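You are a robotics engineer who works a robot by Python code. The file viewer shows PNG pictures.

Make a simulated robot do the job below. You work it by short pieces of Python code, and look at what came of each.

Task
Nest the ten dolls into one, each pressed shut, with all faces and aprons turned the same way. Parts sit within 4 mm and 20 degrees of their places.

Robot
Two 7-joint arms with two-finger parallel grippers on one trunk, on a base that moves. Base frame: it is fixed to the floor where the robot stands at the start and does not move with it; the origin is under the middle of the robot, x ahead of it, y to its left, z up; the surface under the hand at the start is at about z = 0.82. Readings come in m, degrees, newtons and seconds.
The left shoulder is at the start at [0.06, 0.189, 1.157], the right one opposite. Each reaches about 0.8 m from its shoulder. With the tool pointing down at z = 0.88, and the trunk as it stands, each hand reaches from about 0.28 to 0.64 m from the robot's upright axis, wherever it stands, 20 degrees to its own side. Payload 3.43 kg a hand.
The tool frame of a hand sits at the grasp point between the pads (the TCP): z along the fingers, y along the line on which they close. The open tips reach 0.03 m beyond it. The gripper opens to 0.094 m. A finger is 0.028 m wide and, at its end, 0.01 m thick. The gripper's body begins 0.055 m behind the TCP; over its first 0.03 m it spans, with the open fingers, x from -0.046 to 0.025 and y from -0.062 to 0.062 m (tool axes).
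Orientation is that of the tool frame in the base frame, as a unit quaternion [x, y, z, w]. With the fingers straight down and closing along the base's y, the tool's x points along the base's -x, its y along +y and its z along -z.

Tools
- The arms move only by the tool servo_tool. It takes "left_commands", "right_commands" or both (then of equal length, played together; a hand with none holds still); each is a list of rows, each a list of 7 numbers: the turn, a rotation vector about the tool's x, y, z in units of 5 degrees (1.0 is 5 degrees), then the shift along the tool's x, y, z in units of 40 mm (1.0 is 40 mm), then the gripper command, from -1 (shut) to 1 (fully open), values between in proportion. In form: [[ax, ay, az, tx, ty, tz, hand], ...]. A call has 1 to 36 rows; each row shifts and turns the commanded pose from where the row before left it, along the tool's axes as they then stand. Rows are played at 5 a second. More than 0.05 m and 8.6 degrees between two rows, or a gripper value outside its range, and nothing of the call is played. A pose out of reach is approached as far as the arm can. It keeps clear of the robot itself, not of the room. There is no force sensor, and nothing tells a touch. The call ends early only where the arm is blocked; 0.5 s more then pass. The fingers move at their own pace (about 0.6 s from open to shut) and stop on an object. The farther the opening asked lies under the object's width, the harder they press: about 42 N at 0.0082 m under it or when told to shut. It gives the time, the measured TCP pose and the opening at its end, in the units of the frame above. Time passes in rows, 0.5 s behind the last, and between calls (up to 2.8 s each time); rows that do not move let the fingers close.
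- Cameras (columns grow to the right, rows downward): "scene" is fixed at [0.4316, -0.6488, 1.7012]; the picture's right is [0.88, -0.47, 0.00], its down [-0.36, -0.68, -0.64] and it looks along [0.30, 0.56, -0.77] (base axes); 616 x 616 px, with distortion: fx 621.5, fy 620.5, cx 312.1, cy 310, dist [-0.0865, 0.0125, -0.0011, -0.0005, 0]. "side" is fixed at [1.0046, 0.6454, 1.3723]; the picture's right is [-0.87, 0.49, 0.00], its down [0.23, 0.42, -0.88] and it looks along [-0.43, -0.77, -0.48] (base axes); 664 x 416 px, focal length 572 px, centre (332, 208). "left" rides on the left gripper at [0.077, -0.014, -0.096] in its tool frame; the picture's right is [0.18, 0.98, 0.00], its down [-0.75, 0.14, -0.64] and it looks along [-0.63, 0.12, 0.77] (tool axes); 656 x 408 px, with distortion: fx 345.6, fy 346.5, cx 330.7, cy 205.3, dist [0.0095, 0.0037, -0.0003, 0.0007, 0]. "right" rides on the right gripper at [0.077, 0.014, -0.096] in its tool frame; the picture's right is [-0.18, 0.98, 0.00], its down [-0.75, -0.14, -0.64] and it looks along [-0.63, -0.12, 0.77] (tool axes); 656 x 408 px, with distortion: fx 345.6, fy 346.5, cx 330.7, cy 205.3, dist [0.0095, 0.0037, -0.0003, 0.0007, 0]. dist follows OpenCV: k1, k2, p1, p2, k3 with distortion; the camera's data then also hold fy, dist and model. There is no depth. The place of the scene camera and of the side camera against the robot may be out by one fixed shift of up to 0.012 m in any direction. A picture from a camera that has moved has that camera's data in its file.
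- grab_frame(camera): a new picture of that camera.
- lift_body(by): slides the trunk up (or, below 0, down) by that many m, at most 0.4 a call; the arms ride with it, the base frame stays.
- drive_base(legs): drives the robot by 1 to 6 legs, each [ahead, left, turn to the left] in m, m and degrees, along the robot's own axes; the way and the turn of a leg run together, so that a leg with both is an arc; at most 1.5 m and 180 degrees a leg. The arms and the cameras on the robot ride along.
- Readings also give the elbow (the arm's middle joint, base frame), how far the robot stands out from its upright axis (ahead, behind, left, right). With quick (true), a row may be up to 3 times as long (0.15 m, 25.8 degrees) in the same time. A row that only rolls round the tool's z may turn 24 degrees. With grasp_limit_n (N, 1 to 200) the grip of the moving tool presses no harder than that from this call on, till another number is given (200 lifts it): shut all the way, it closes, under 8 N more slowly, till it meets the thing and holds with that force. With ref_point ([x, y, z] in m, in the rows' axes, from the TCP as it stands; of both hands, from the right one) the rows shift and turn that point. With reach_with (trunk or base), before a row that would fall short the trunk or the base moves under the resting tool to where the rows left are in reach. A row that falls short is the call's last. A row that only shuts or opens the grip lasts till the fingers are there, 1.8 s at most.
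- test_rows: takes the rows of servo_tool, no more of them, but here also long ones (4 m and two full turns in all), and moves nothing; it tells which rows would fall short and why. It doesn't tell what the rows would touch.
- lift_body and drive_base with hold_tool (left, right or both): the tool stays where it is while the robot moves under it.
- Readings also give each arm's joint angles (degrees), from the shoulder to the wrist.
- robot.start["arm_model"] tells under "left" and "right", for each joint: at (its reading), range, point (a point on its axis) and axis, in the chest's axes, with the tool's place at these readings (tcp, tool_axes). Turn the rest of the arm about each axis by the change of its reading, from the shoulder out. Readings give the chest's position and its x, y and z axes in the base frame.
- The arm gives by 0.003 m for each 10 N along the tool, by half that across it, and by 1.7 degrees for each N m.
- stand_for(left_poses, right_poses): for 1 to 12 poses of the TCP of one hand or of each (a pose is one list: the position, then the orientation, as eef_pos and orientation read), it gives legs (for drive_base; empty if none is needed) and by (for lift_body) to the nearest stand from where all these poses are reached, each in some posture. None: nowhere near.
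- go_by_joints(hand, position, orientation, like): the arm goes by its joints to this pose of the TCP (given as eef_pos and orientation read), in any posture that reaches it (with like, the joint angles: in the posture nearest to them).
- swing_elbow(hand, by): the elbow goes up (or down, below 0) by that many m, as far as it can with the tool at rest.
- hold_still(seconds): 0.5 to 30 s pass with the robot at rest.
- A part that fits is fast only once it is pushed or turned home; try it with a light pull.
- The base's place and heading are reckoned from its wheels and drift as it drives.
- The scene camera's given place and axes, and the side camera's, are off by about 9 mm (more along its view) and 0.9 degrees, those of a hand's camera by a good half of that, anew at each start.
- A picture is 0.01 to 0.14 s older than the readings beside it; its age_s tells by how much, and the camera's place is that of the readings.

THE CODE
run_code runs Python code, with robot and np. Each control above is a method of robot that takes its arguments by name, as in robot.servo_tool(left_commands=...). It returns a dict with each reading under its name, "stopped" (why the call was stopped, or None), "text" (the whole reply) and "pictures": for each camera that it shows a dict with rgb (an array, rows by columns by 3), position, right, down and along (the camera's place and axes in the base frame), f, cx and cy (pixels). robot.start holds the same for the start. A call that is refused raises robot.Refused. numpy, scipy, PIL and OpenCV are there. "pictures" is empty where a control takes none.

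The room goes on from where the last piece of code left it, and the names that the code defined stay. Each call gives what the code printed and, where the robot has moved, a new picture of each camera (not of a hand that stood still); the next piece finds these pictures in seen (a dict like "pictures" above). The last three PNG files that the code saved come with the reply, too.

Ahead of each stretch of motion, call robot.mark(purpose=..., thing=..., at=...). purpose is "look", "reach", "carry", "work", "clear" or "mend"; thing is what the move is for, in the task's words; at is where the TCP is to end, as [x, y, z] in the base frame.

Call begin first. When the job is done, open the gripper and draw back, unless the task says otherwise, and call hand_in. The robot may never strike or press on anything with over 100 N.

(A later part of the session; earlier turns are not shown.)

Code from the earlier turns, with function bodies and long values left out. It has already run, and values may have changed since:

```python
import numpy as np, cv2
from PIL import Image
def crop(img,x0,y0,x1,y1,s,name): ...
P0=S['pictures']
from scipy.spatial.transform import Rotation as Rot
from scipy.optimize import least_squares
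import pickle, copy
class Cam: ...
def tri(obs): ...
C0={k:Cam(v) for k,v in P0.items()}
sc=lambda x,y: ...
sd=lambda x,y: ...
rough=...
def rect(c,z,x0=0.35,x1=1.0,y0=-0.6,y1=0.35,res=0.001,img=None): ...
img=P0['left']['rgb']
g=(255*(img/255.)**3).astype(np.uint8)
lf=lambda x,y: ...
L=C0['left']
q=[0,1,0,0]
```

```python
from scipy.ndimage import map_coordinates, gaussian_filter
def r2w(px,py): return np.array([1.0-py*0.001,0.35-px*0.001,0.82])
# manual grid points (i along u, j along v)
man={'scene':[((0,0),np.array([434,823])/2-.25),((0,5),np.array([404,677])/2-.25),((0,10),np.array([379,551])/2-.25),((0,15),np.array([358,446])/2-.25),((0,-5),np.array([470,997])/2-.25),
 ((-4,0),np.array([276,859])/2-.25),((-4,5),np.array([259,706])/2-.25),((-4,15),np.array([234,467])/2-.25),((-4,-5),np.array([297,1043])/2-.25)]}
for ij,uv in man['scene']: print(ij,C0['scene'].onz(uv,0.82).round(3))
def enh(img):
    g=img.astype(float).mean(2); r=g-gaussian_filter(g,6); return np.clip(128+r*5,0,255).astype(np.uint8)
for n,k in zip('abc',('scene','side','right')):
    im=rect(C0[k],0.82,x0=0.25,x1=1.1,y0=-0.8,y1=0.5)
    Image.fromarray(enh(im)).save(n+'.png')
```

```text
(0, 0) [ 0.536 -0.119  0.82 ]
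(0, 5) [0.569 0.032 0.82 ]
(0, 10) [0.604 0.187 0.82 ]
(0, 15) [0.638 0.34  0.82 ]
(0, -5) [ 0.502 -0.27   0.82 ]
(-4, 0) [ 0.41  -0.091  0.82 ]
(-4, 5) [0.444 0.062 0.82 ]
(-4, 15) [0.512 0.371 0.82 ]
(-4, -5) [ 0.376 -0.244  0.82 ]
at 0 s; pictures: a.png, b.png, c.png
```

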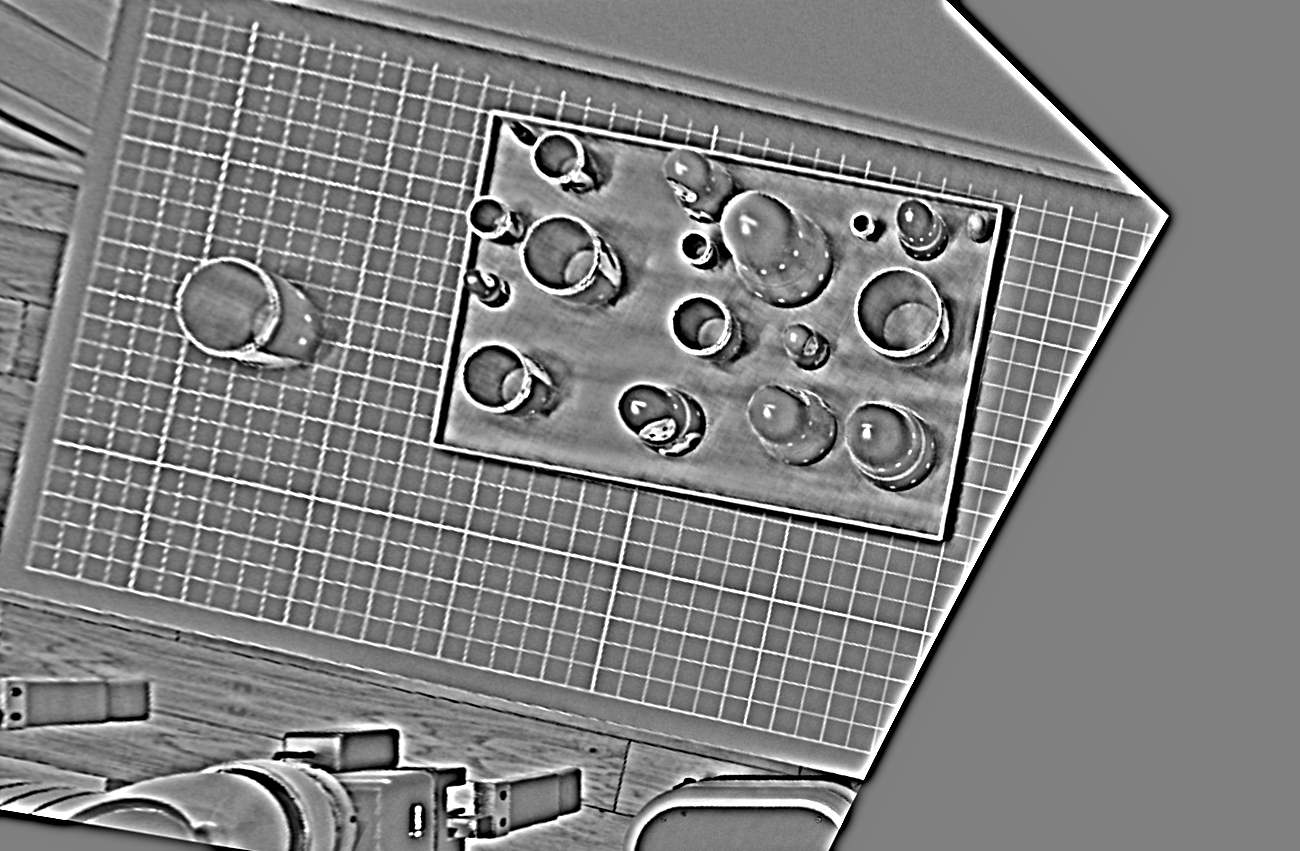

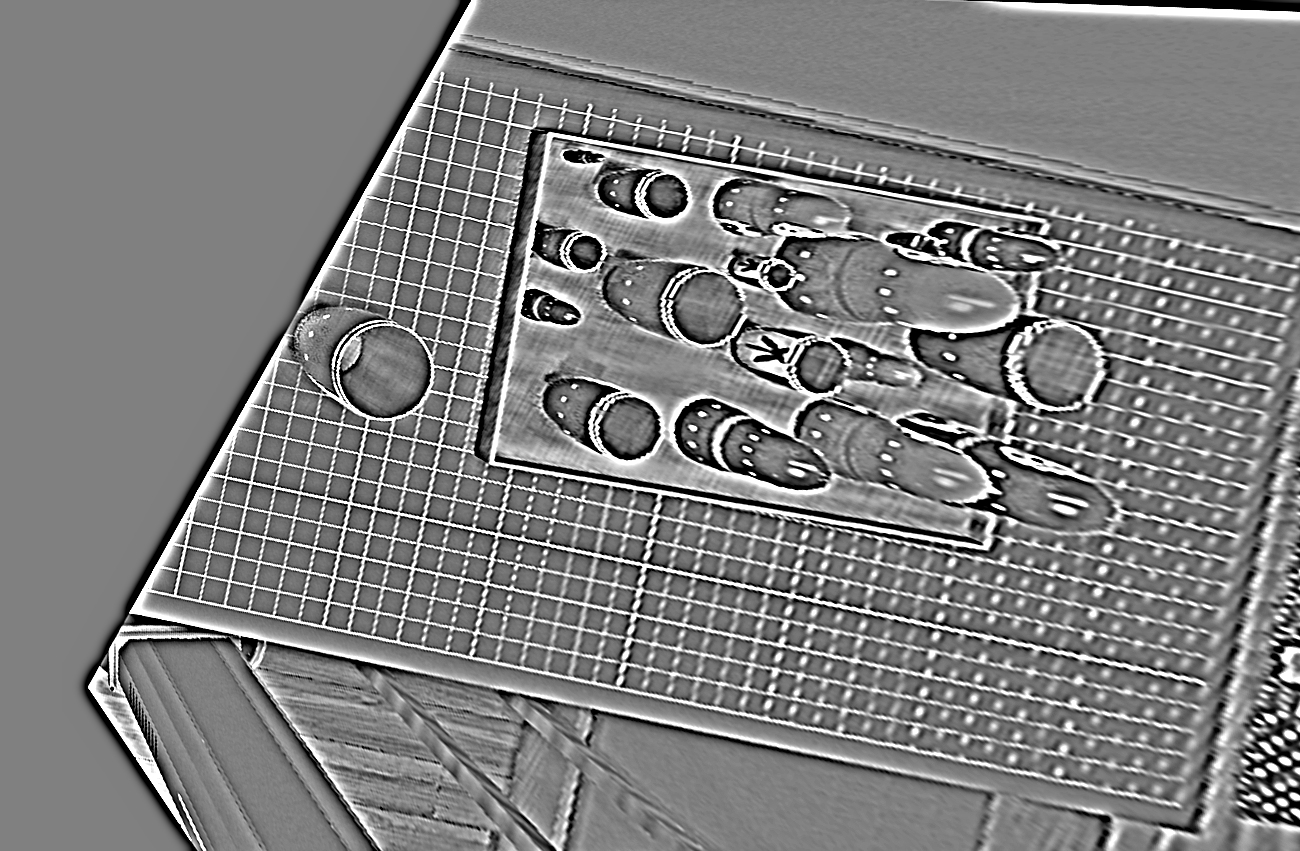

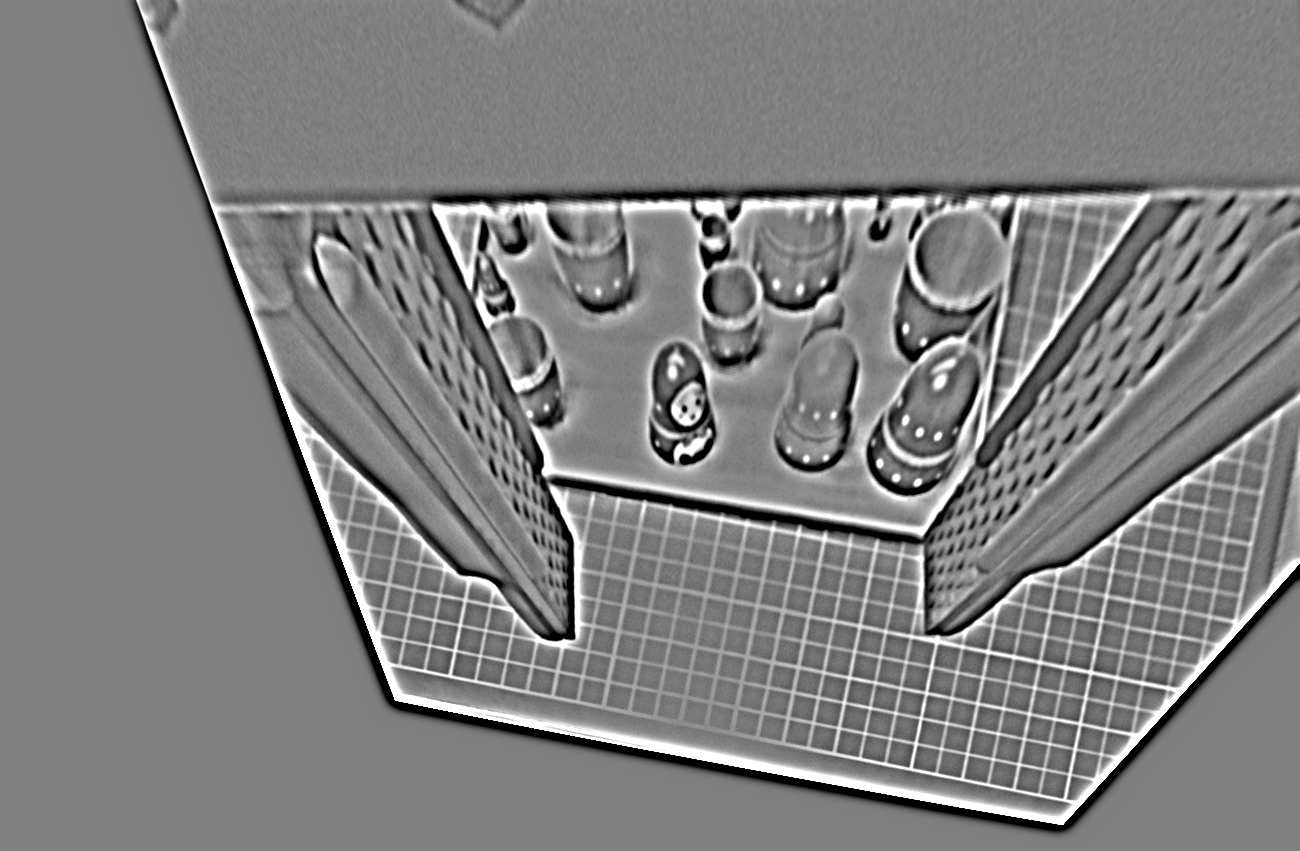

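```python
PITCH=0.0254
def cam_with(c,C,R):
    d=copy.copy(c); d.C=np.array(C,float); d.R=np.array(R,float); return d
def perturb(c,p):
    return cam_with(c,c.C+p[:3],c.R@Rot.from_rotvec(p[3:6]).as_matrix().T)
def pnp(c,X,uv,init):
    r=least_squares(lambda p:(perturb(init,p).proj(X)-uv).ravel(),np.zeros(6))
    return perturb(init,r.x),np.abs(r.fun).max()
def Rz(a): a=np.radians(a); return np.array([[np.cos(a),-np.sin(a),0],[np.sin(a),np.cos(a),0],[0,0,1.]])
def to_mat(c,o,ang): # world cam -> mat-frame cam
    return cam_with(c,Rz(ang).T@(c.C-o),c.R@Rz(ang))
def r2w(px,py): return np.array([1.1-py*0.001,0.5-px*0.001,0.82])
pts={'scene':[((0,0),(621,565)),((0,18),(160,463)),((-5,18),(132,589)),((-5,0),(594,691)),((-5,-6),(746,724)),((0,-6),(770,597)),((15,18),(251,50))],
'side':[((0,0),(645,565)),((-5,0),(621,687)),((-5,6),(473,657)),((-5,12),(324,626)),((0,12),(346,503)),((0,6),(495,533))]}
M={}
for k,l in pts.items():
    X=np.array([[i*PITCH,j*PITCH,0] for (i,j),_ in l]); uv=C0[k].proj(np.array([r2w(*p) for _,p in l]))
    M[k],e=pnp(C0[k],X,uv,to_mat(C0[k],np.array([0.535,-0.13,0.825]),-11)); print(k,e,M[k].C)
def isgreen(img):
    f=cv2.GaussianBlur(img.astype(np.float32),(0,0),1.0)
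    return (f[...,1]>f[...,0]+3)&(f[...,1]>f[...,2]+1)&(f[...,1]>70)
def grid_meas(c,win=3.0,mask=None,sig=0.7,minc=2.5):
    g=gaussian_filter(c.img.astype(float)[...,0]*0.6+c.img.astype(float)[...,2]*0.4,sig)
    m=isgreen(c.img); m=cv2.morphologyEx(m.astype(np.uint8),cv2.MORPH_CLOSE,np.ones((5,5),np.uint8)); m=cv2.erode(m,np.ones((7,7),np.uint8))>0
    if mask is not None: m&=mask
    X=[];D=[]
    for i in range(-5,17):
        for j in range(-24,22):
            for t in (0.3,0.5,0.7):
                if j<21: X.append([i,j+t,0]);D.append([0,1,0])
                if i<16: X.append([i+t,j,0]);D.append([1,0,0])
    X=np.array(X)*PITCH;D=np.array(D,float)
    ok=((X-c.C)@c.R[2]>0.03)&(np.linalg.norm(((X-c.C)@c.R[:2].T),axis=1)<1.3*((X-c.C)@c.R[2])); X=X[ok];D=D[ok]
    p=c.proj(X); t=c.proj(X+D*1e-3)-p; tl=np.linalg.norm(t,axis=1); t/=tl[:,None]; n=np.stack([-t[:,1],t[:,0]],1)
    sp=np.abs(np.sum((c.proj(X+D[:,[1,0,2]]*1e-3)-p)*n,1))*PITCH*1e3
    H,W=g.shape; ok=(p[:,0]>6)&(p[:,0]<W-7)&(p[:,1]>6)&(p[:,1]<H-7)&(sp>5)
    X,p,t,n,sp,tl=X[ok],p[ok],t[ok],n[ok],sp[ok],tl[ok]
    ok=m[p[:,1].round().astype(int),p[:,0].round().astype(int)]
    X,p,t,n,sp,tl=X[ok],p[ok],t[ok],n[ok],sp[ok],tl[ok]
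    s=np.linspace(-1,1,41); w=np.minimum(win,sp*0.45)
    prof=0
    for a in (-2,-1,0,1,2):
        q=p[:,None]+n[:,None]*(s[None,:,None]*w[:,None,None])+(a*tl)[:,None,None]*t[:,None]
        prof=prof+map_coordinates(g,[q[...,1],q[...,0]],order=3,mode='nearest')/5
    prof=prof-(prof[:,:1]*(1-s)/2+prof[:,-1:]*(1+s)/2)
    k=prof.argmax(1); pk=prof.max(1); ok=(k>2)&(k<38)&(pk>minc)
    ww=np.clip(prof-0.6*pk[:,None],0,None); off=(ww*s).sum(1)/np.maximum(ww.sum(1),1e-9)*w
    return X[ok],(p+n*off[:,None])[ok],n[ok]
def grid_fit(c,wins=(5,3,3,3),**kw):
    for w in wins:
        X,q,n=grid_meas(c,w,**kw)
        r=least_squares(lambda p:np.sum((perturb(c,p).proj(X)-q)*n,1),np.zeros(6),loss='soft_l1',f_scale=0.2)
        c=perturb(c,r.x)
    return c,(X,q,n),np.median(np.abs(r.fun))
G={}
for k in ('scene','side'):
    M[k],G[k],e=grid_fit(M[k]); print(k,len(G[k][0]),e,M[k].C.round(4))
print('baseline',np.linalg.norm(M['scene'].C-M['side'].C),np.linalg.norm(C0['scene'].C-C0['side'].C))
for k in M:
    Rw=C0[k].R.T@M[k].R; print(k,Rot.from_matrix(Rw).as_euler('zyx',degrees=True).round(2),(C0[k].C-Rw@M[k].C).round(4))
def drawgrid(c,name,s=2):
    im=cv2.resize(c.img,None,fx=s,fy=s,interpolation=cv2.INTER_CUBIC)
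    for i in range(-5,17):
        for j in range(-24,22):
            X=np.array([i,j,0])*PITCH
            if (X-c.C)@c.R[2]<0.03: continue
            p=(c.proj(X)+.5)*s-.5
            if abs(p).max()<3000: cv2.circle(im,tuple(int(v) for v in p.round()),3 if (i==0 and j%6==0) else 1,(255,0,0),-1)
    Image.fromarray(im).save(name)
drawgrid(M['scene'],'a.png');drawgrid(M['side'],'b.png')
M['right']=to_mat(C0['right'],np.array([0.532,-0.13,0.825]),-11); drawgrid(M['right'],'c.png')
```

```text
scene 6.311722432195609 [ 0.02887281 -0.53161642  0.81516108]
side 0.38513737368677425 [0.30759126 0.87195329 0.57909879]
scene 2648 0.14081513926333472 [ 0.0106 -0.5183  0.8716]
side 2274 0.106290836560889 [0.2987 0.8787 0.5513]
baseline 1.4618692958416464 1.453085630649481
scene [-1.244e+01  1.000e-02  7.500e-01] [ 0.5327 -0.129   0.8364]
side [-12.    -0.21   0.22] [ 0.5318 -0.1498  0.8161]
at 0 s; pictures: a.png, b.png, c.png
```

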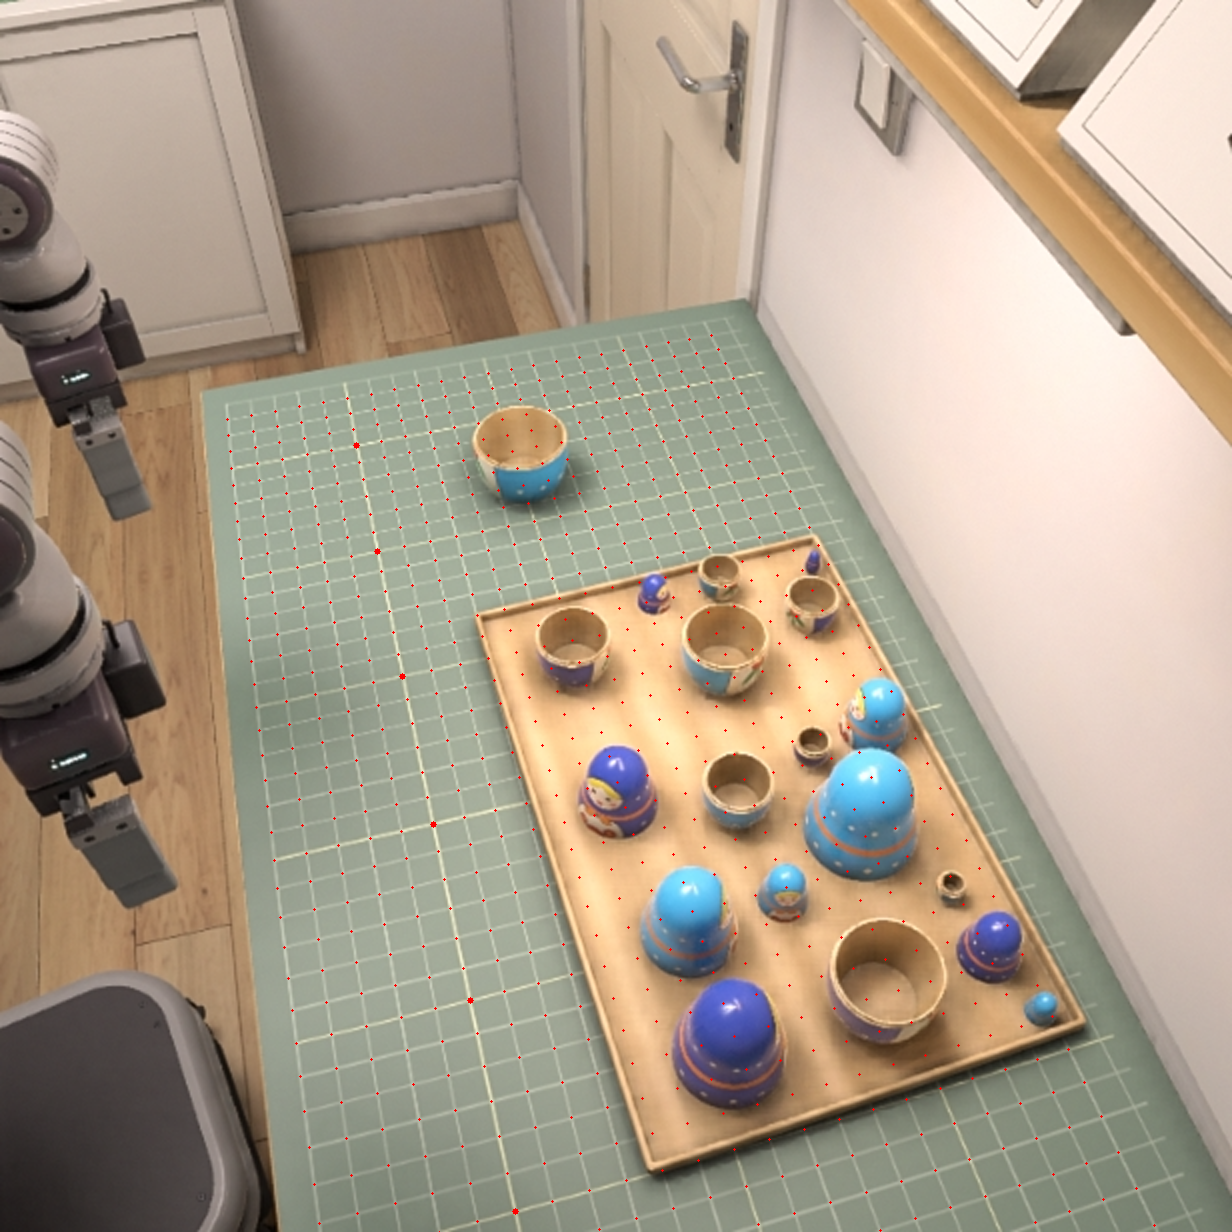

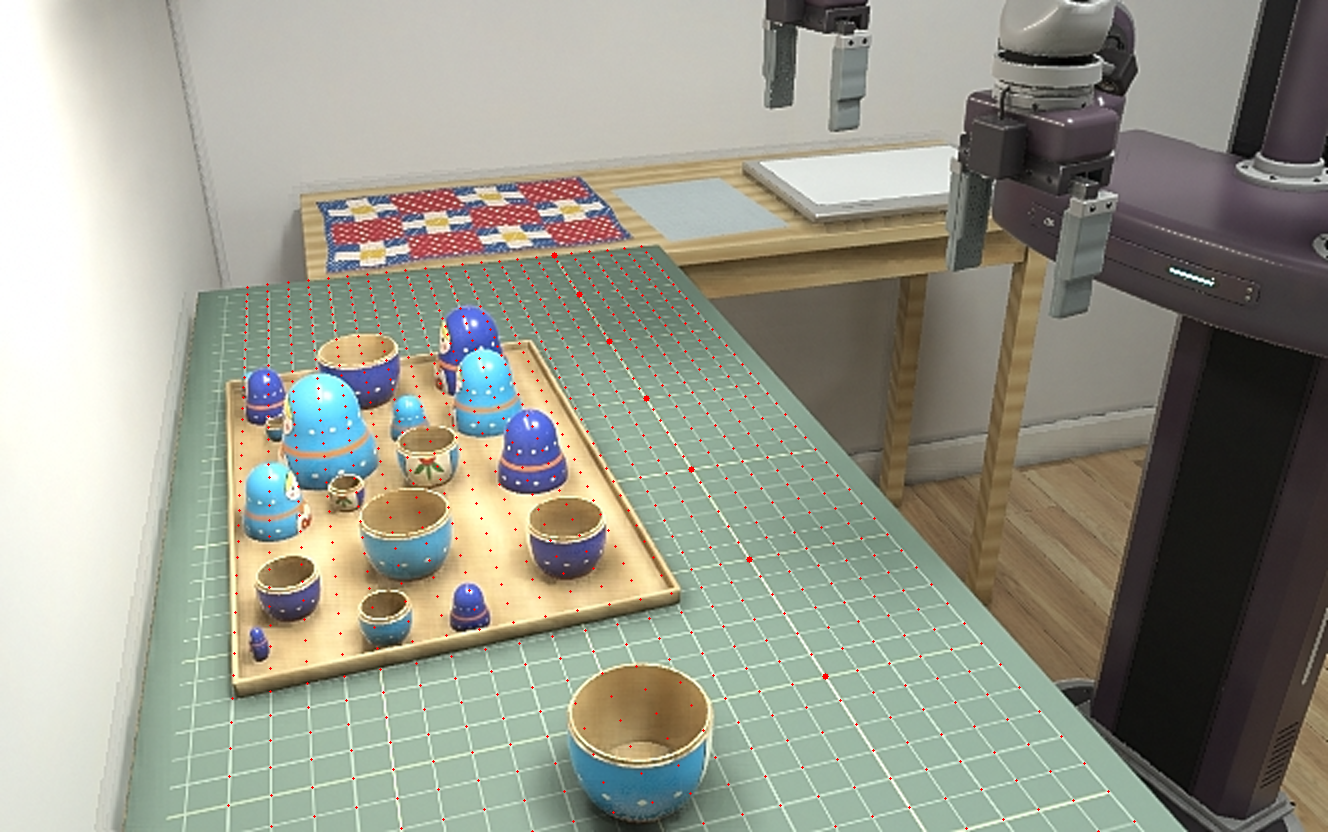

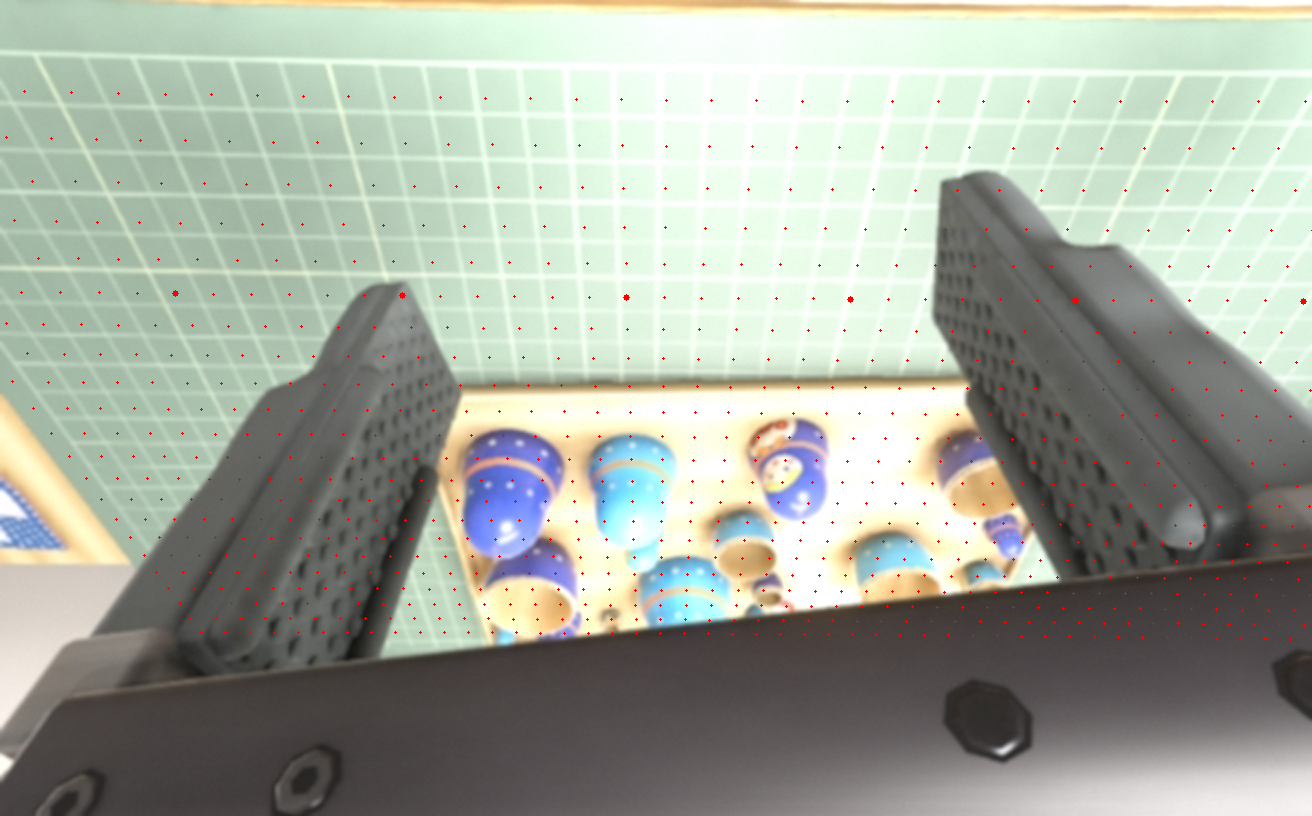

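```python
l=[((-5,-18),(37,53)),((-5,-12),(329,63)),((-5,-6),(613,68)),((-5,0),(895,72)),((-5,6),(1180,75)),((0,-18),(147,268)),((0,-12),(384,273))]
X=np.array([[i*PITCH,j*PITCH,0] for (i,j),_ in l]); uv=np.array([p for _,p in l])/2-.25
M['right'],e=pnp(C0['right'],X,uv,M['right']); print(e)
M['right'],G['right'],e=grid_fit(M['right'],wins=(6,5,5,5),sig=1.0); print(len(G['right'][0]),e,M['right'].C)
import matplotlib; matplotlib.use('Agg'); import matplotlib.pyplot as plt
fig,ax=plt.subplots(3,2,figsize=(14,15))
for a,k in zip(ax,M):
    X,q,n=G[k]; c=M[k]
    r=least_squares(lambda p:np.sum((perturb(c,p).proj(X*[1+p[6],1,1])-q)*n,1),np.zeros(7),loss='soft_l1',f_scale=0.2)
    Rw=C0[k].R.T@M[k].R
    print(k,'aspect',r.x[6],np.median(np.abs(r.fun)),Rot.from_matrix(Rw).as_euler('zyx',degrees=True).round(2),(C0[k].C-Rw@M[k].C).round(4))
    res=np.sum((c.proj(X)-q)*n,1); isv=np.abs(X[:,0]/PITCH-np.round(X[:,0]/PITCH))<.01
    for aa,m in zip(a,(isv,~isv)):
        aa.scatter(-X[m,1],X[m,0],c=res[m],vmin=-.6,vmax=.6,cmap='coolwarm',s=14); aa.set_title(k); aa.set_aspect('equal')
plt.tight_layout(); plt.savefig('a.png',dpi=80); plt.close()
drawgrid(M['right'],'c.png')
```

```text
1.0381065998204804
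1603 0.15061887392703988 [-0.22465983 -0.12806792  0.40363543]
Traceback (most recent call last):
  File "code7", line 6, in <module>
    import matplotlib; matplotlib.use('Agg'); import matplotlib.pyplot as plt
    ^^^^^^^^^^^^^^^^^
ModuleNotFoundError: No module named 'matplotlib'
at 0 s; pictures: none, as the robot has not moved
```

```python
ims=[]
for k in M:
    X,q,n=G[k]; c=M[k]
    r=least_squares(lambda p:np.sum((perturb(c,p).proj(X*[1+p[6],1,1])-q)*n,1),np.zeros(7),loss='soft_l1',f_scale=0.2)
    Rw=C0[k].R.T@M[k].R
    print(k,'aspect',r.x[6],np.median(np.abs(r.fun)),Rot.from_matrix(Rw).as_euler('zyx',degrees=True).round(2),(C0[k].C-Rw@M[k].C).round(4))
    res=np.sum((c.proj(X)-q)*n,1); isv=np.abs(X[:,0]/PITCH-np.round(X[:,0]/PITCH))<.01
    row=[]
    for m in (isv,~isv):
        im=np.full((320,620,3),128,np.uint8)
        for x,e in zip(X[m],res[m]):
            t=np.clip(e/0.6,-1,1); col=(255,int(255*(1-t)),int(255*(1-t))) if t>0 else (int(255*(1+t)),int(255*(1+t)),255)
            cv2.circle(im,(int(290-x[1]*500),int(230-x[0]*500)),3,col,-1)
        row.append(im)
    ims.append(np.hstack(row))
Image.fromarray(np.vstack(ims)).save('a.png')
drawgrid(M['right'],'c.png')
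```

```text
scene aspect -0.004455563519618949 0.08807771130634084 [-1.244e+01  1.000e-02  7.500e-01] [ 0.5327 -0.129   0.8364]
side aspect -0.004660670999373719 0.09477349604666802 [-12.    -0.21   0.22] [ 0.5318 -0.1498  0.8161]
right aspect -0.004841503767432286 0.10831316546418282 [-11.47   0.02  -0.13] [ 0.5139 -0.1312  0.8315]
at 0 s; pictures: a.png, c.png
```

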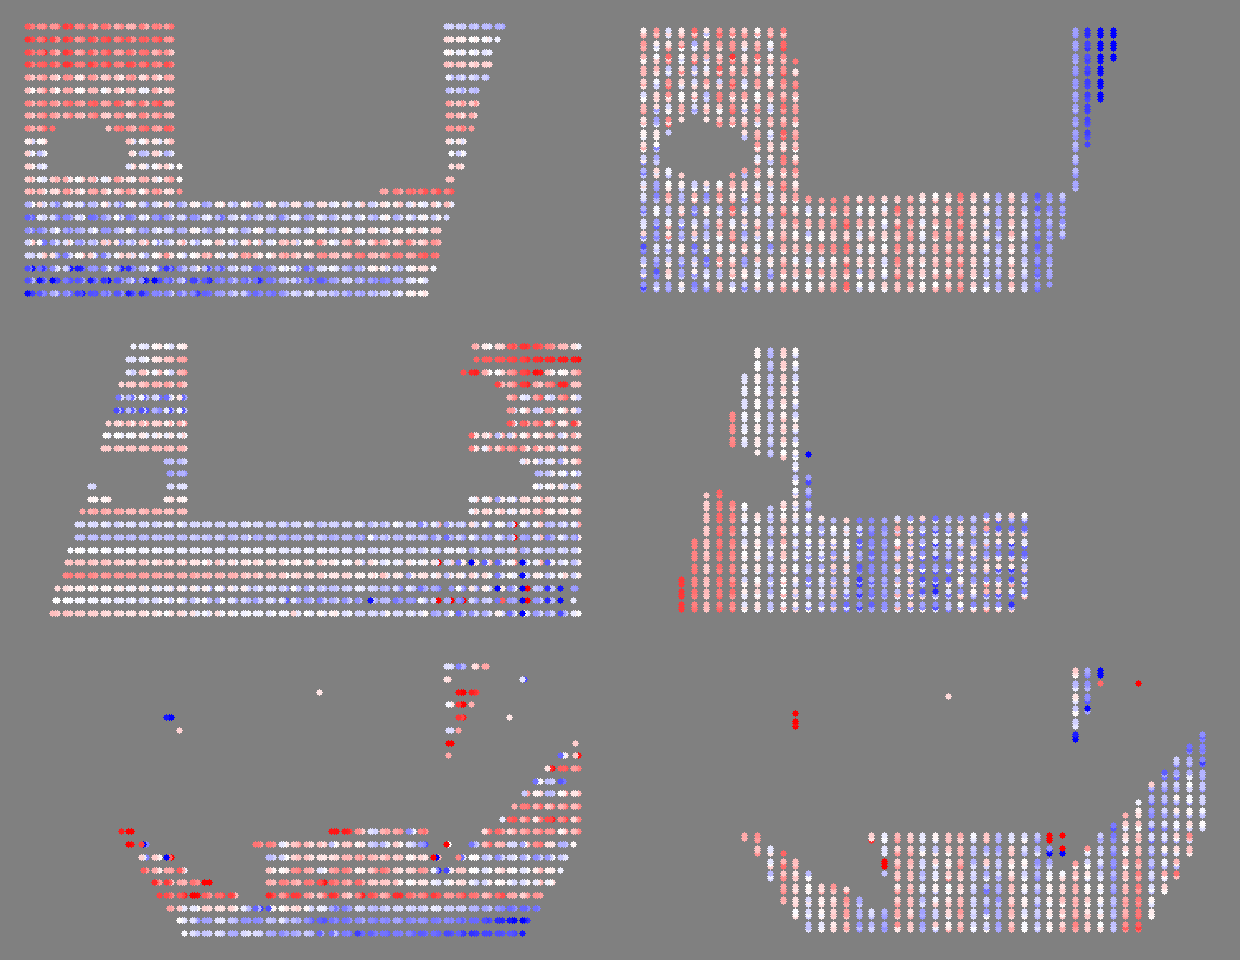

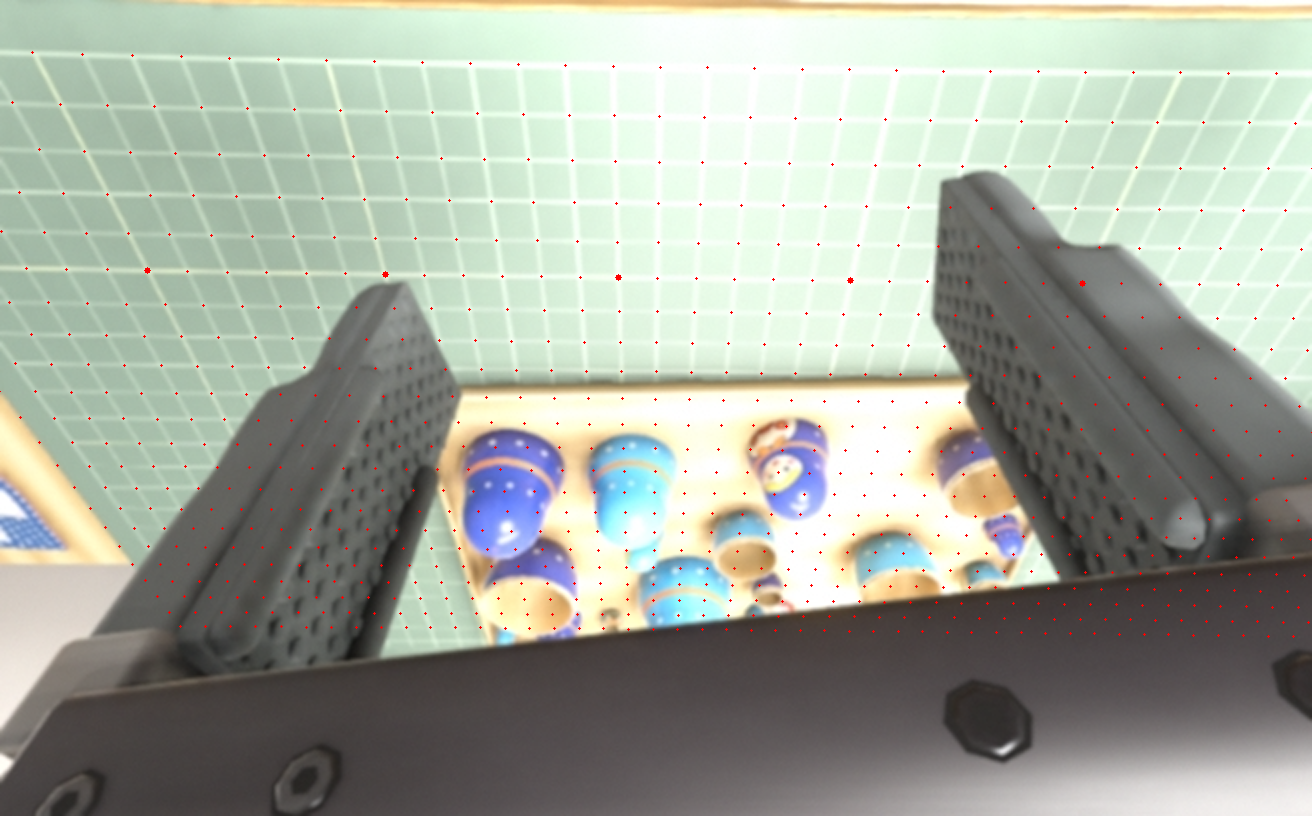

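```python
IU=np.arange(-5,17); JV=np.arange(-24,22)
UL=IU*PITCH*(1-0.0046); VL=JV*PITCH*1.0
def gpos(ij):
    ij=np.asarray(ij,float)
    return np.stack([np.interp(ij[...,0],IU,UL),np.interp(ij[...,1],JV,VL),np.zeros(ij.shape[:-1])],-1)
def grid_meas(c,win=3.0,mask=None,sig=0.7,minc=2.5,ts=(0.3,0.5,0.7)):
    g=gaussian_filter(c.img.astype(float)[...,0]*0.6+c.img.astype(float)[...,2]*0.4,sig)
    m=isgreen(c.img); m=cv2.morphologyEx(m.astype(np.uint8),cv2.MORPH_CLOSE,np.ones((9,9),np.uint8)); m=cv2.erode(m,np.ones((9,9),np.uint8))>0
    if mask is not None: m&=mask
    I=[];D=[]
    for i in IU:
        for j in JV:
            for t in ts:
                if j<21: I.append([i,j+t]);D.append([0,1,0])
                if i<16: I.append([i+t,j]);D.append([1,0,0])
    I=np.array(I);X=gpos(I);D=np.array(D,float)
    ok=((X-c.C)@c.R[2]>0.03)&(np.linalg.norm(((X-c.C)@c.R[:2].T),axis=1)<1.3*((X-c.C)@c.R[2])); X=X[ok];D=D[ok];I=I[ok]
    p=c.proj(X); t=c.proj(X+D*1e-3)-p; tl=np.linalg.norm(t,axis=1); t/=tl[:,None]; n=np.stack([-t[:,1],t[:,0]],1)
    sp=np.abs(np.sum((c.proj(X+D[:,[1,0,2]]*1e-3)-p)*n,1))*PITCH*1e3
    H,W=g.shape; ok=(p[:,0]>6)&(p[:,0]<W-7)&(p[:,1]>6)&(p[:,1]<H-7)&(sp>5)
    I,p,t,n,sp,tl=I[ok],p[ok],t[ok],n[ok],sp[ok],tl[ok]
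    ok=m[p[:,1].round().astype(int),p[:,0].round().astype(int)]
    I,p,t,n,sp,tl=I[ok],p[ok],t[ok],n[ok],sp[ok],tl[ok]
    s=np.linspace(-1,1,41); w=np.minimum(win+sp*0.06,sp*0.45)
    from scipy.ndimage import spline_filter
    gs=spline_filter(g,3); prof=0
    for a in (-2,-1,0,1,2):
        q=p[:,None]+n[:,None]*(s[None,:,None]*w[:,None,None])+(a*tl)[:,None,None]*t[:,None]
        prof=prof+map_coordinates(gs,[q[...,1],q[...,0]],order=3,mode='nearest',prefilter=False)/5
    ends=np.abs(prof[:,0]-prof[:,-1])
    prof=prof-(prof[:,:1]*(1-s)/2+prof[:,-1:]*(1+s)/2)
    k=prof.argmax(1); pk=prof.max(1); ok=(k>2)&(k<38)&(pk>minc)&(ends<pk*1.2)
    ww=np.clip(prof-0.5*pk[:,None],0,None); off=(ww*s).sum(1)/np.maximum(ww.sum(1),1e-9)*w
    return I[ok],(p+n*off[:,None])[ok],n[ok]
def grid_fit(c,wins=(5,3,3),**kw):
    for w in wins:
        I,q,n=grid_meas(c,w,**kw); X=gpos(I)
        r=least_squares(lambda p:np.sum((perturb(c,p).proj(X)-q)*n,1),np.zeros(6),loss='soft_l1',f_scale=0.2)
        c=perturb(c,r.x)
    return c,(I,q,n),np.median(np.abs(r.fun))
for k in M: M[k],G[k],e=grid_fit(M[k],sig=1.0 if k=='right' else 0.7); print(k,e,len(G[k][0]))
UL0,VL0=UL.copy(),VL.copy()
def f(p):
    global UL,VL
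    UL=IU*PITCH*(1+p[18])+p[19:41]; VL=VL0+p[41:]
    return np.concatenate([np.sum((perturb(M[k],p[6*a:6*a+6]).proj(gpos(G[k][0]))-G[k][1])*G[k][2],1) for a,k in enumerate(M)]+[p[19:]/0.0003*0.2])
p0=np.zeros(19+22+46); p0[18]=-0.0046
r=least_squares(f,p0,loss='soft_l1',f_scale=0.2,x_scale=1e-3); f(r.x)
print(np.median(np.abs(r.fun)),r.x[18],(r.x[19:41]*1e3).round(2),(r.x[41:]*1e3).round(2))
for a,k in enumerate(M): M[k]=perturb(M[k],r.x[6*a:6*a+6])
for k in M:
    Rw=C0[k].R.T@M[k].R; print(k,M[k].C.round(4),Rot.from_matrix(Rw).as_euler('zyx',degrees=True).round(2),(C0[k].C-Rw@M[k].C).round(4))
print('baseline',np.linalg.norm(M['scene'].C-M['side'].C),np.linalg.norm(C0['scene'].C-C0['side'].C))
for k,(a,b) in rough.items():
    X,e=tri([(M['scene'],a),(M['side'],b)]); print(k,X.round(4),np.round(e,4))
crop(P0['side']['rgb'],275,325,365,416,10,'a.png')
crop(P0['side']['rgb'],112,170,300,335,7,'b.png')
crop(P0['scene']['rgb'],315,365,545,565,6,'c.png')
```

```text
scene 0.08911504960129811 2584
side 0.09382539273654807 2113
right 0.10110949082132663 1513
0.053677825580307606 -0.004552054718717828 [-0.01  0.14  0.05 -0.36 -0.13  0.03  0.21  0.11 -0.26 -0.13  0.02  0.26
  0.21 -0.22 -0.03 -0.17  0.3   0.21 -0.19 -0.02 -0.14  0.09] [-0.    0.03  0.19  0.1  -0.05 -0.16  0.27  0.15 -0.33 -0.11 -0.02  0.16
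  0.07 -0.04 -0.21 -0.03  0.13 -0.22 -0.11 -0.06  0.21  0.06 -0.05 -0.17
  0.12  0.17 -0.21 -0.15 -0.24  0.23  0.13  0.01 -0.1   0.01  0.18 -0.29
 -0.05 -0.2   0.24  0.2  -0.19 -0.07  0.04  0.2  -0.08  0.16]
scene [ 0.0124 -0.5201  0.8674] [-12.48  -0.05   0.54] [ 0.5325 -0.1302  0.8387]
side [0.2967 0.8771 0.5479] [-12.03  -0.2    0.33] [ 0.5335 -0.1474  0.8182]
right [-0.2233 -0.1279  0.4041] [-11.44  -0.13  -0.14] [ 0.5136 -0.1311  0.8317]
baseline 1.4611162853913786 1.453085630649481
B1 [0.1534 0.3612 0.0573] [0.0003 0.0003]
B2 [ 0.2829 -0.2336  0.0574] [0.0001 0.0001]
B3 [0.2679 0.0811 0.0523] [0.0003 0.0003]
B4 [0.146  0.1203 0.0476] [0.0006 0.0006]
B5 [ 0.2357 -0.0502  0.0432] [0.0002 0.0002]
B6 [0.3606 0.1155 0.0372] [0.0002 0.0002]
B7 [0.2934 0.1698 0.0325] [0.0001 0.0001]
B8 [ 0.3106 -0.0213  0.0284] [0.0001 0.0001]
B9 [ 0.3684 -0.1672  0.0247] [0.0001 0.0001]
c1 [0.0749 0.1915 0.0136] [0.0009 0.0009]
c2 [0.4013 0.205  0.0115] [0.0004 0.0004]
c3 [ 0.4193 -0.2934  0.0142] [0.0004 0.0004]
c4 [ 0.0926 -0.3043  0.0131] [0.0003 0.0003]
at 0 s; pictures: a.png, b.png, c.png
```

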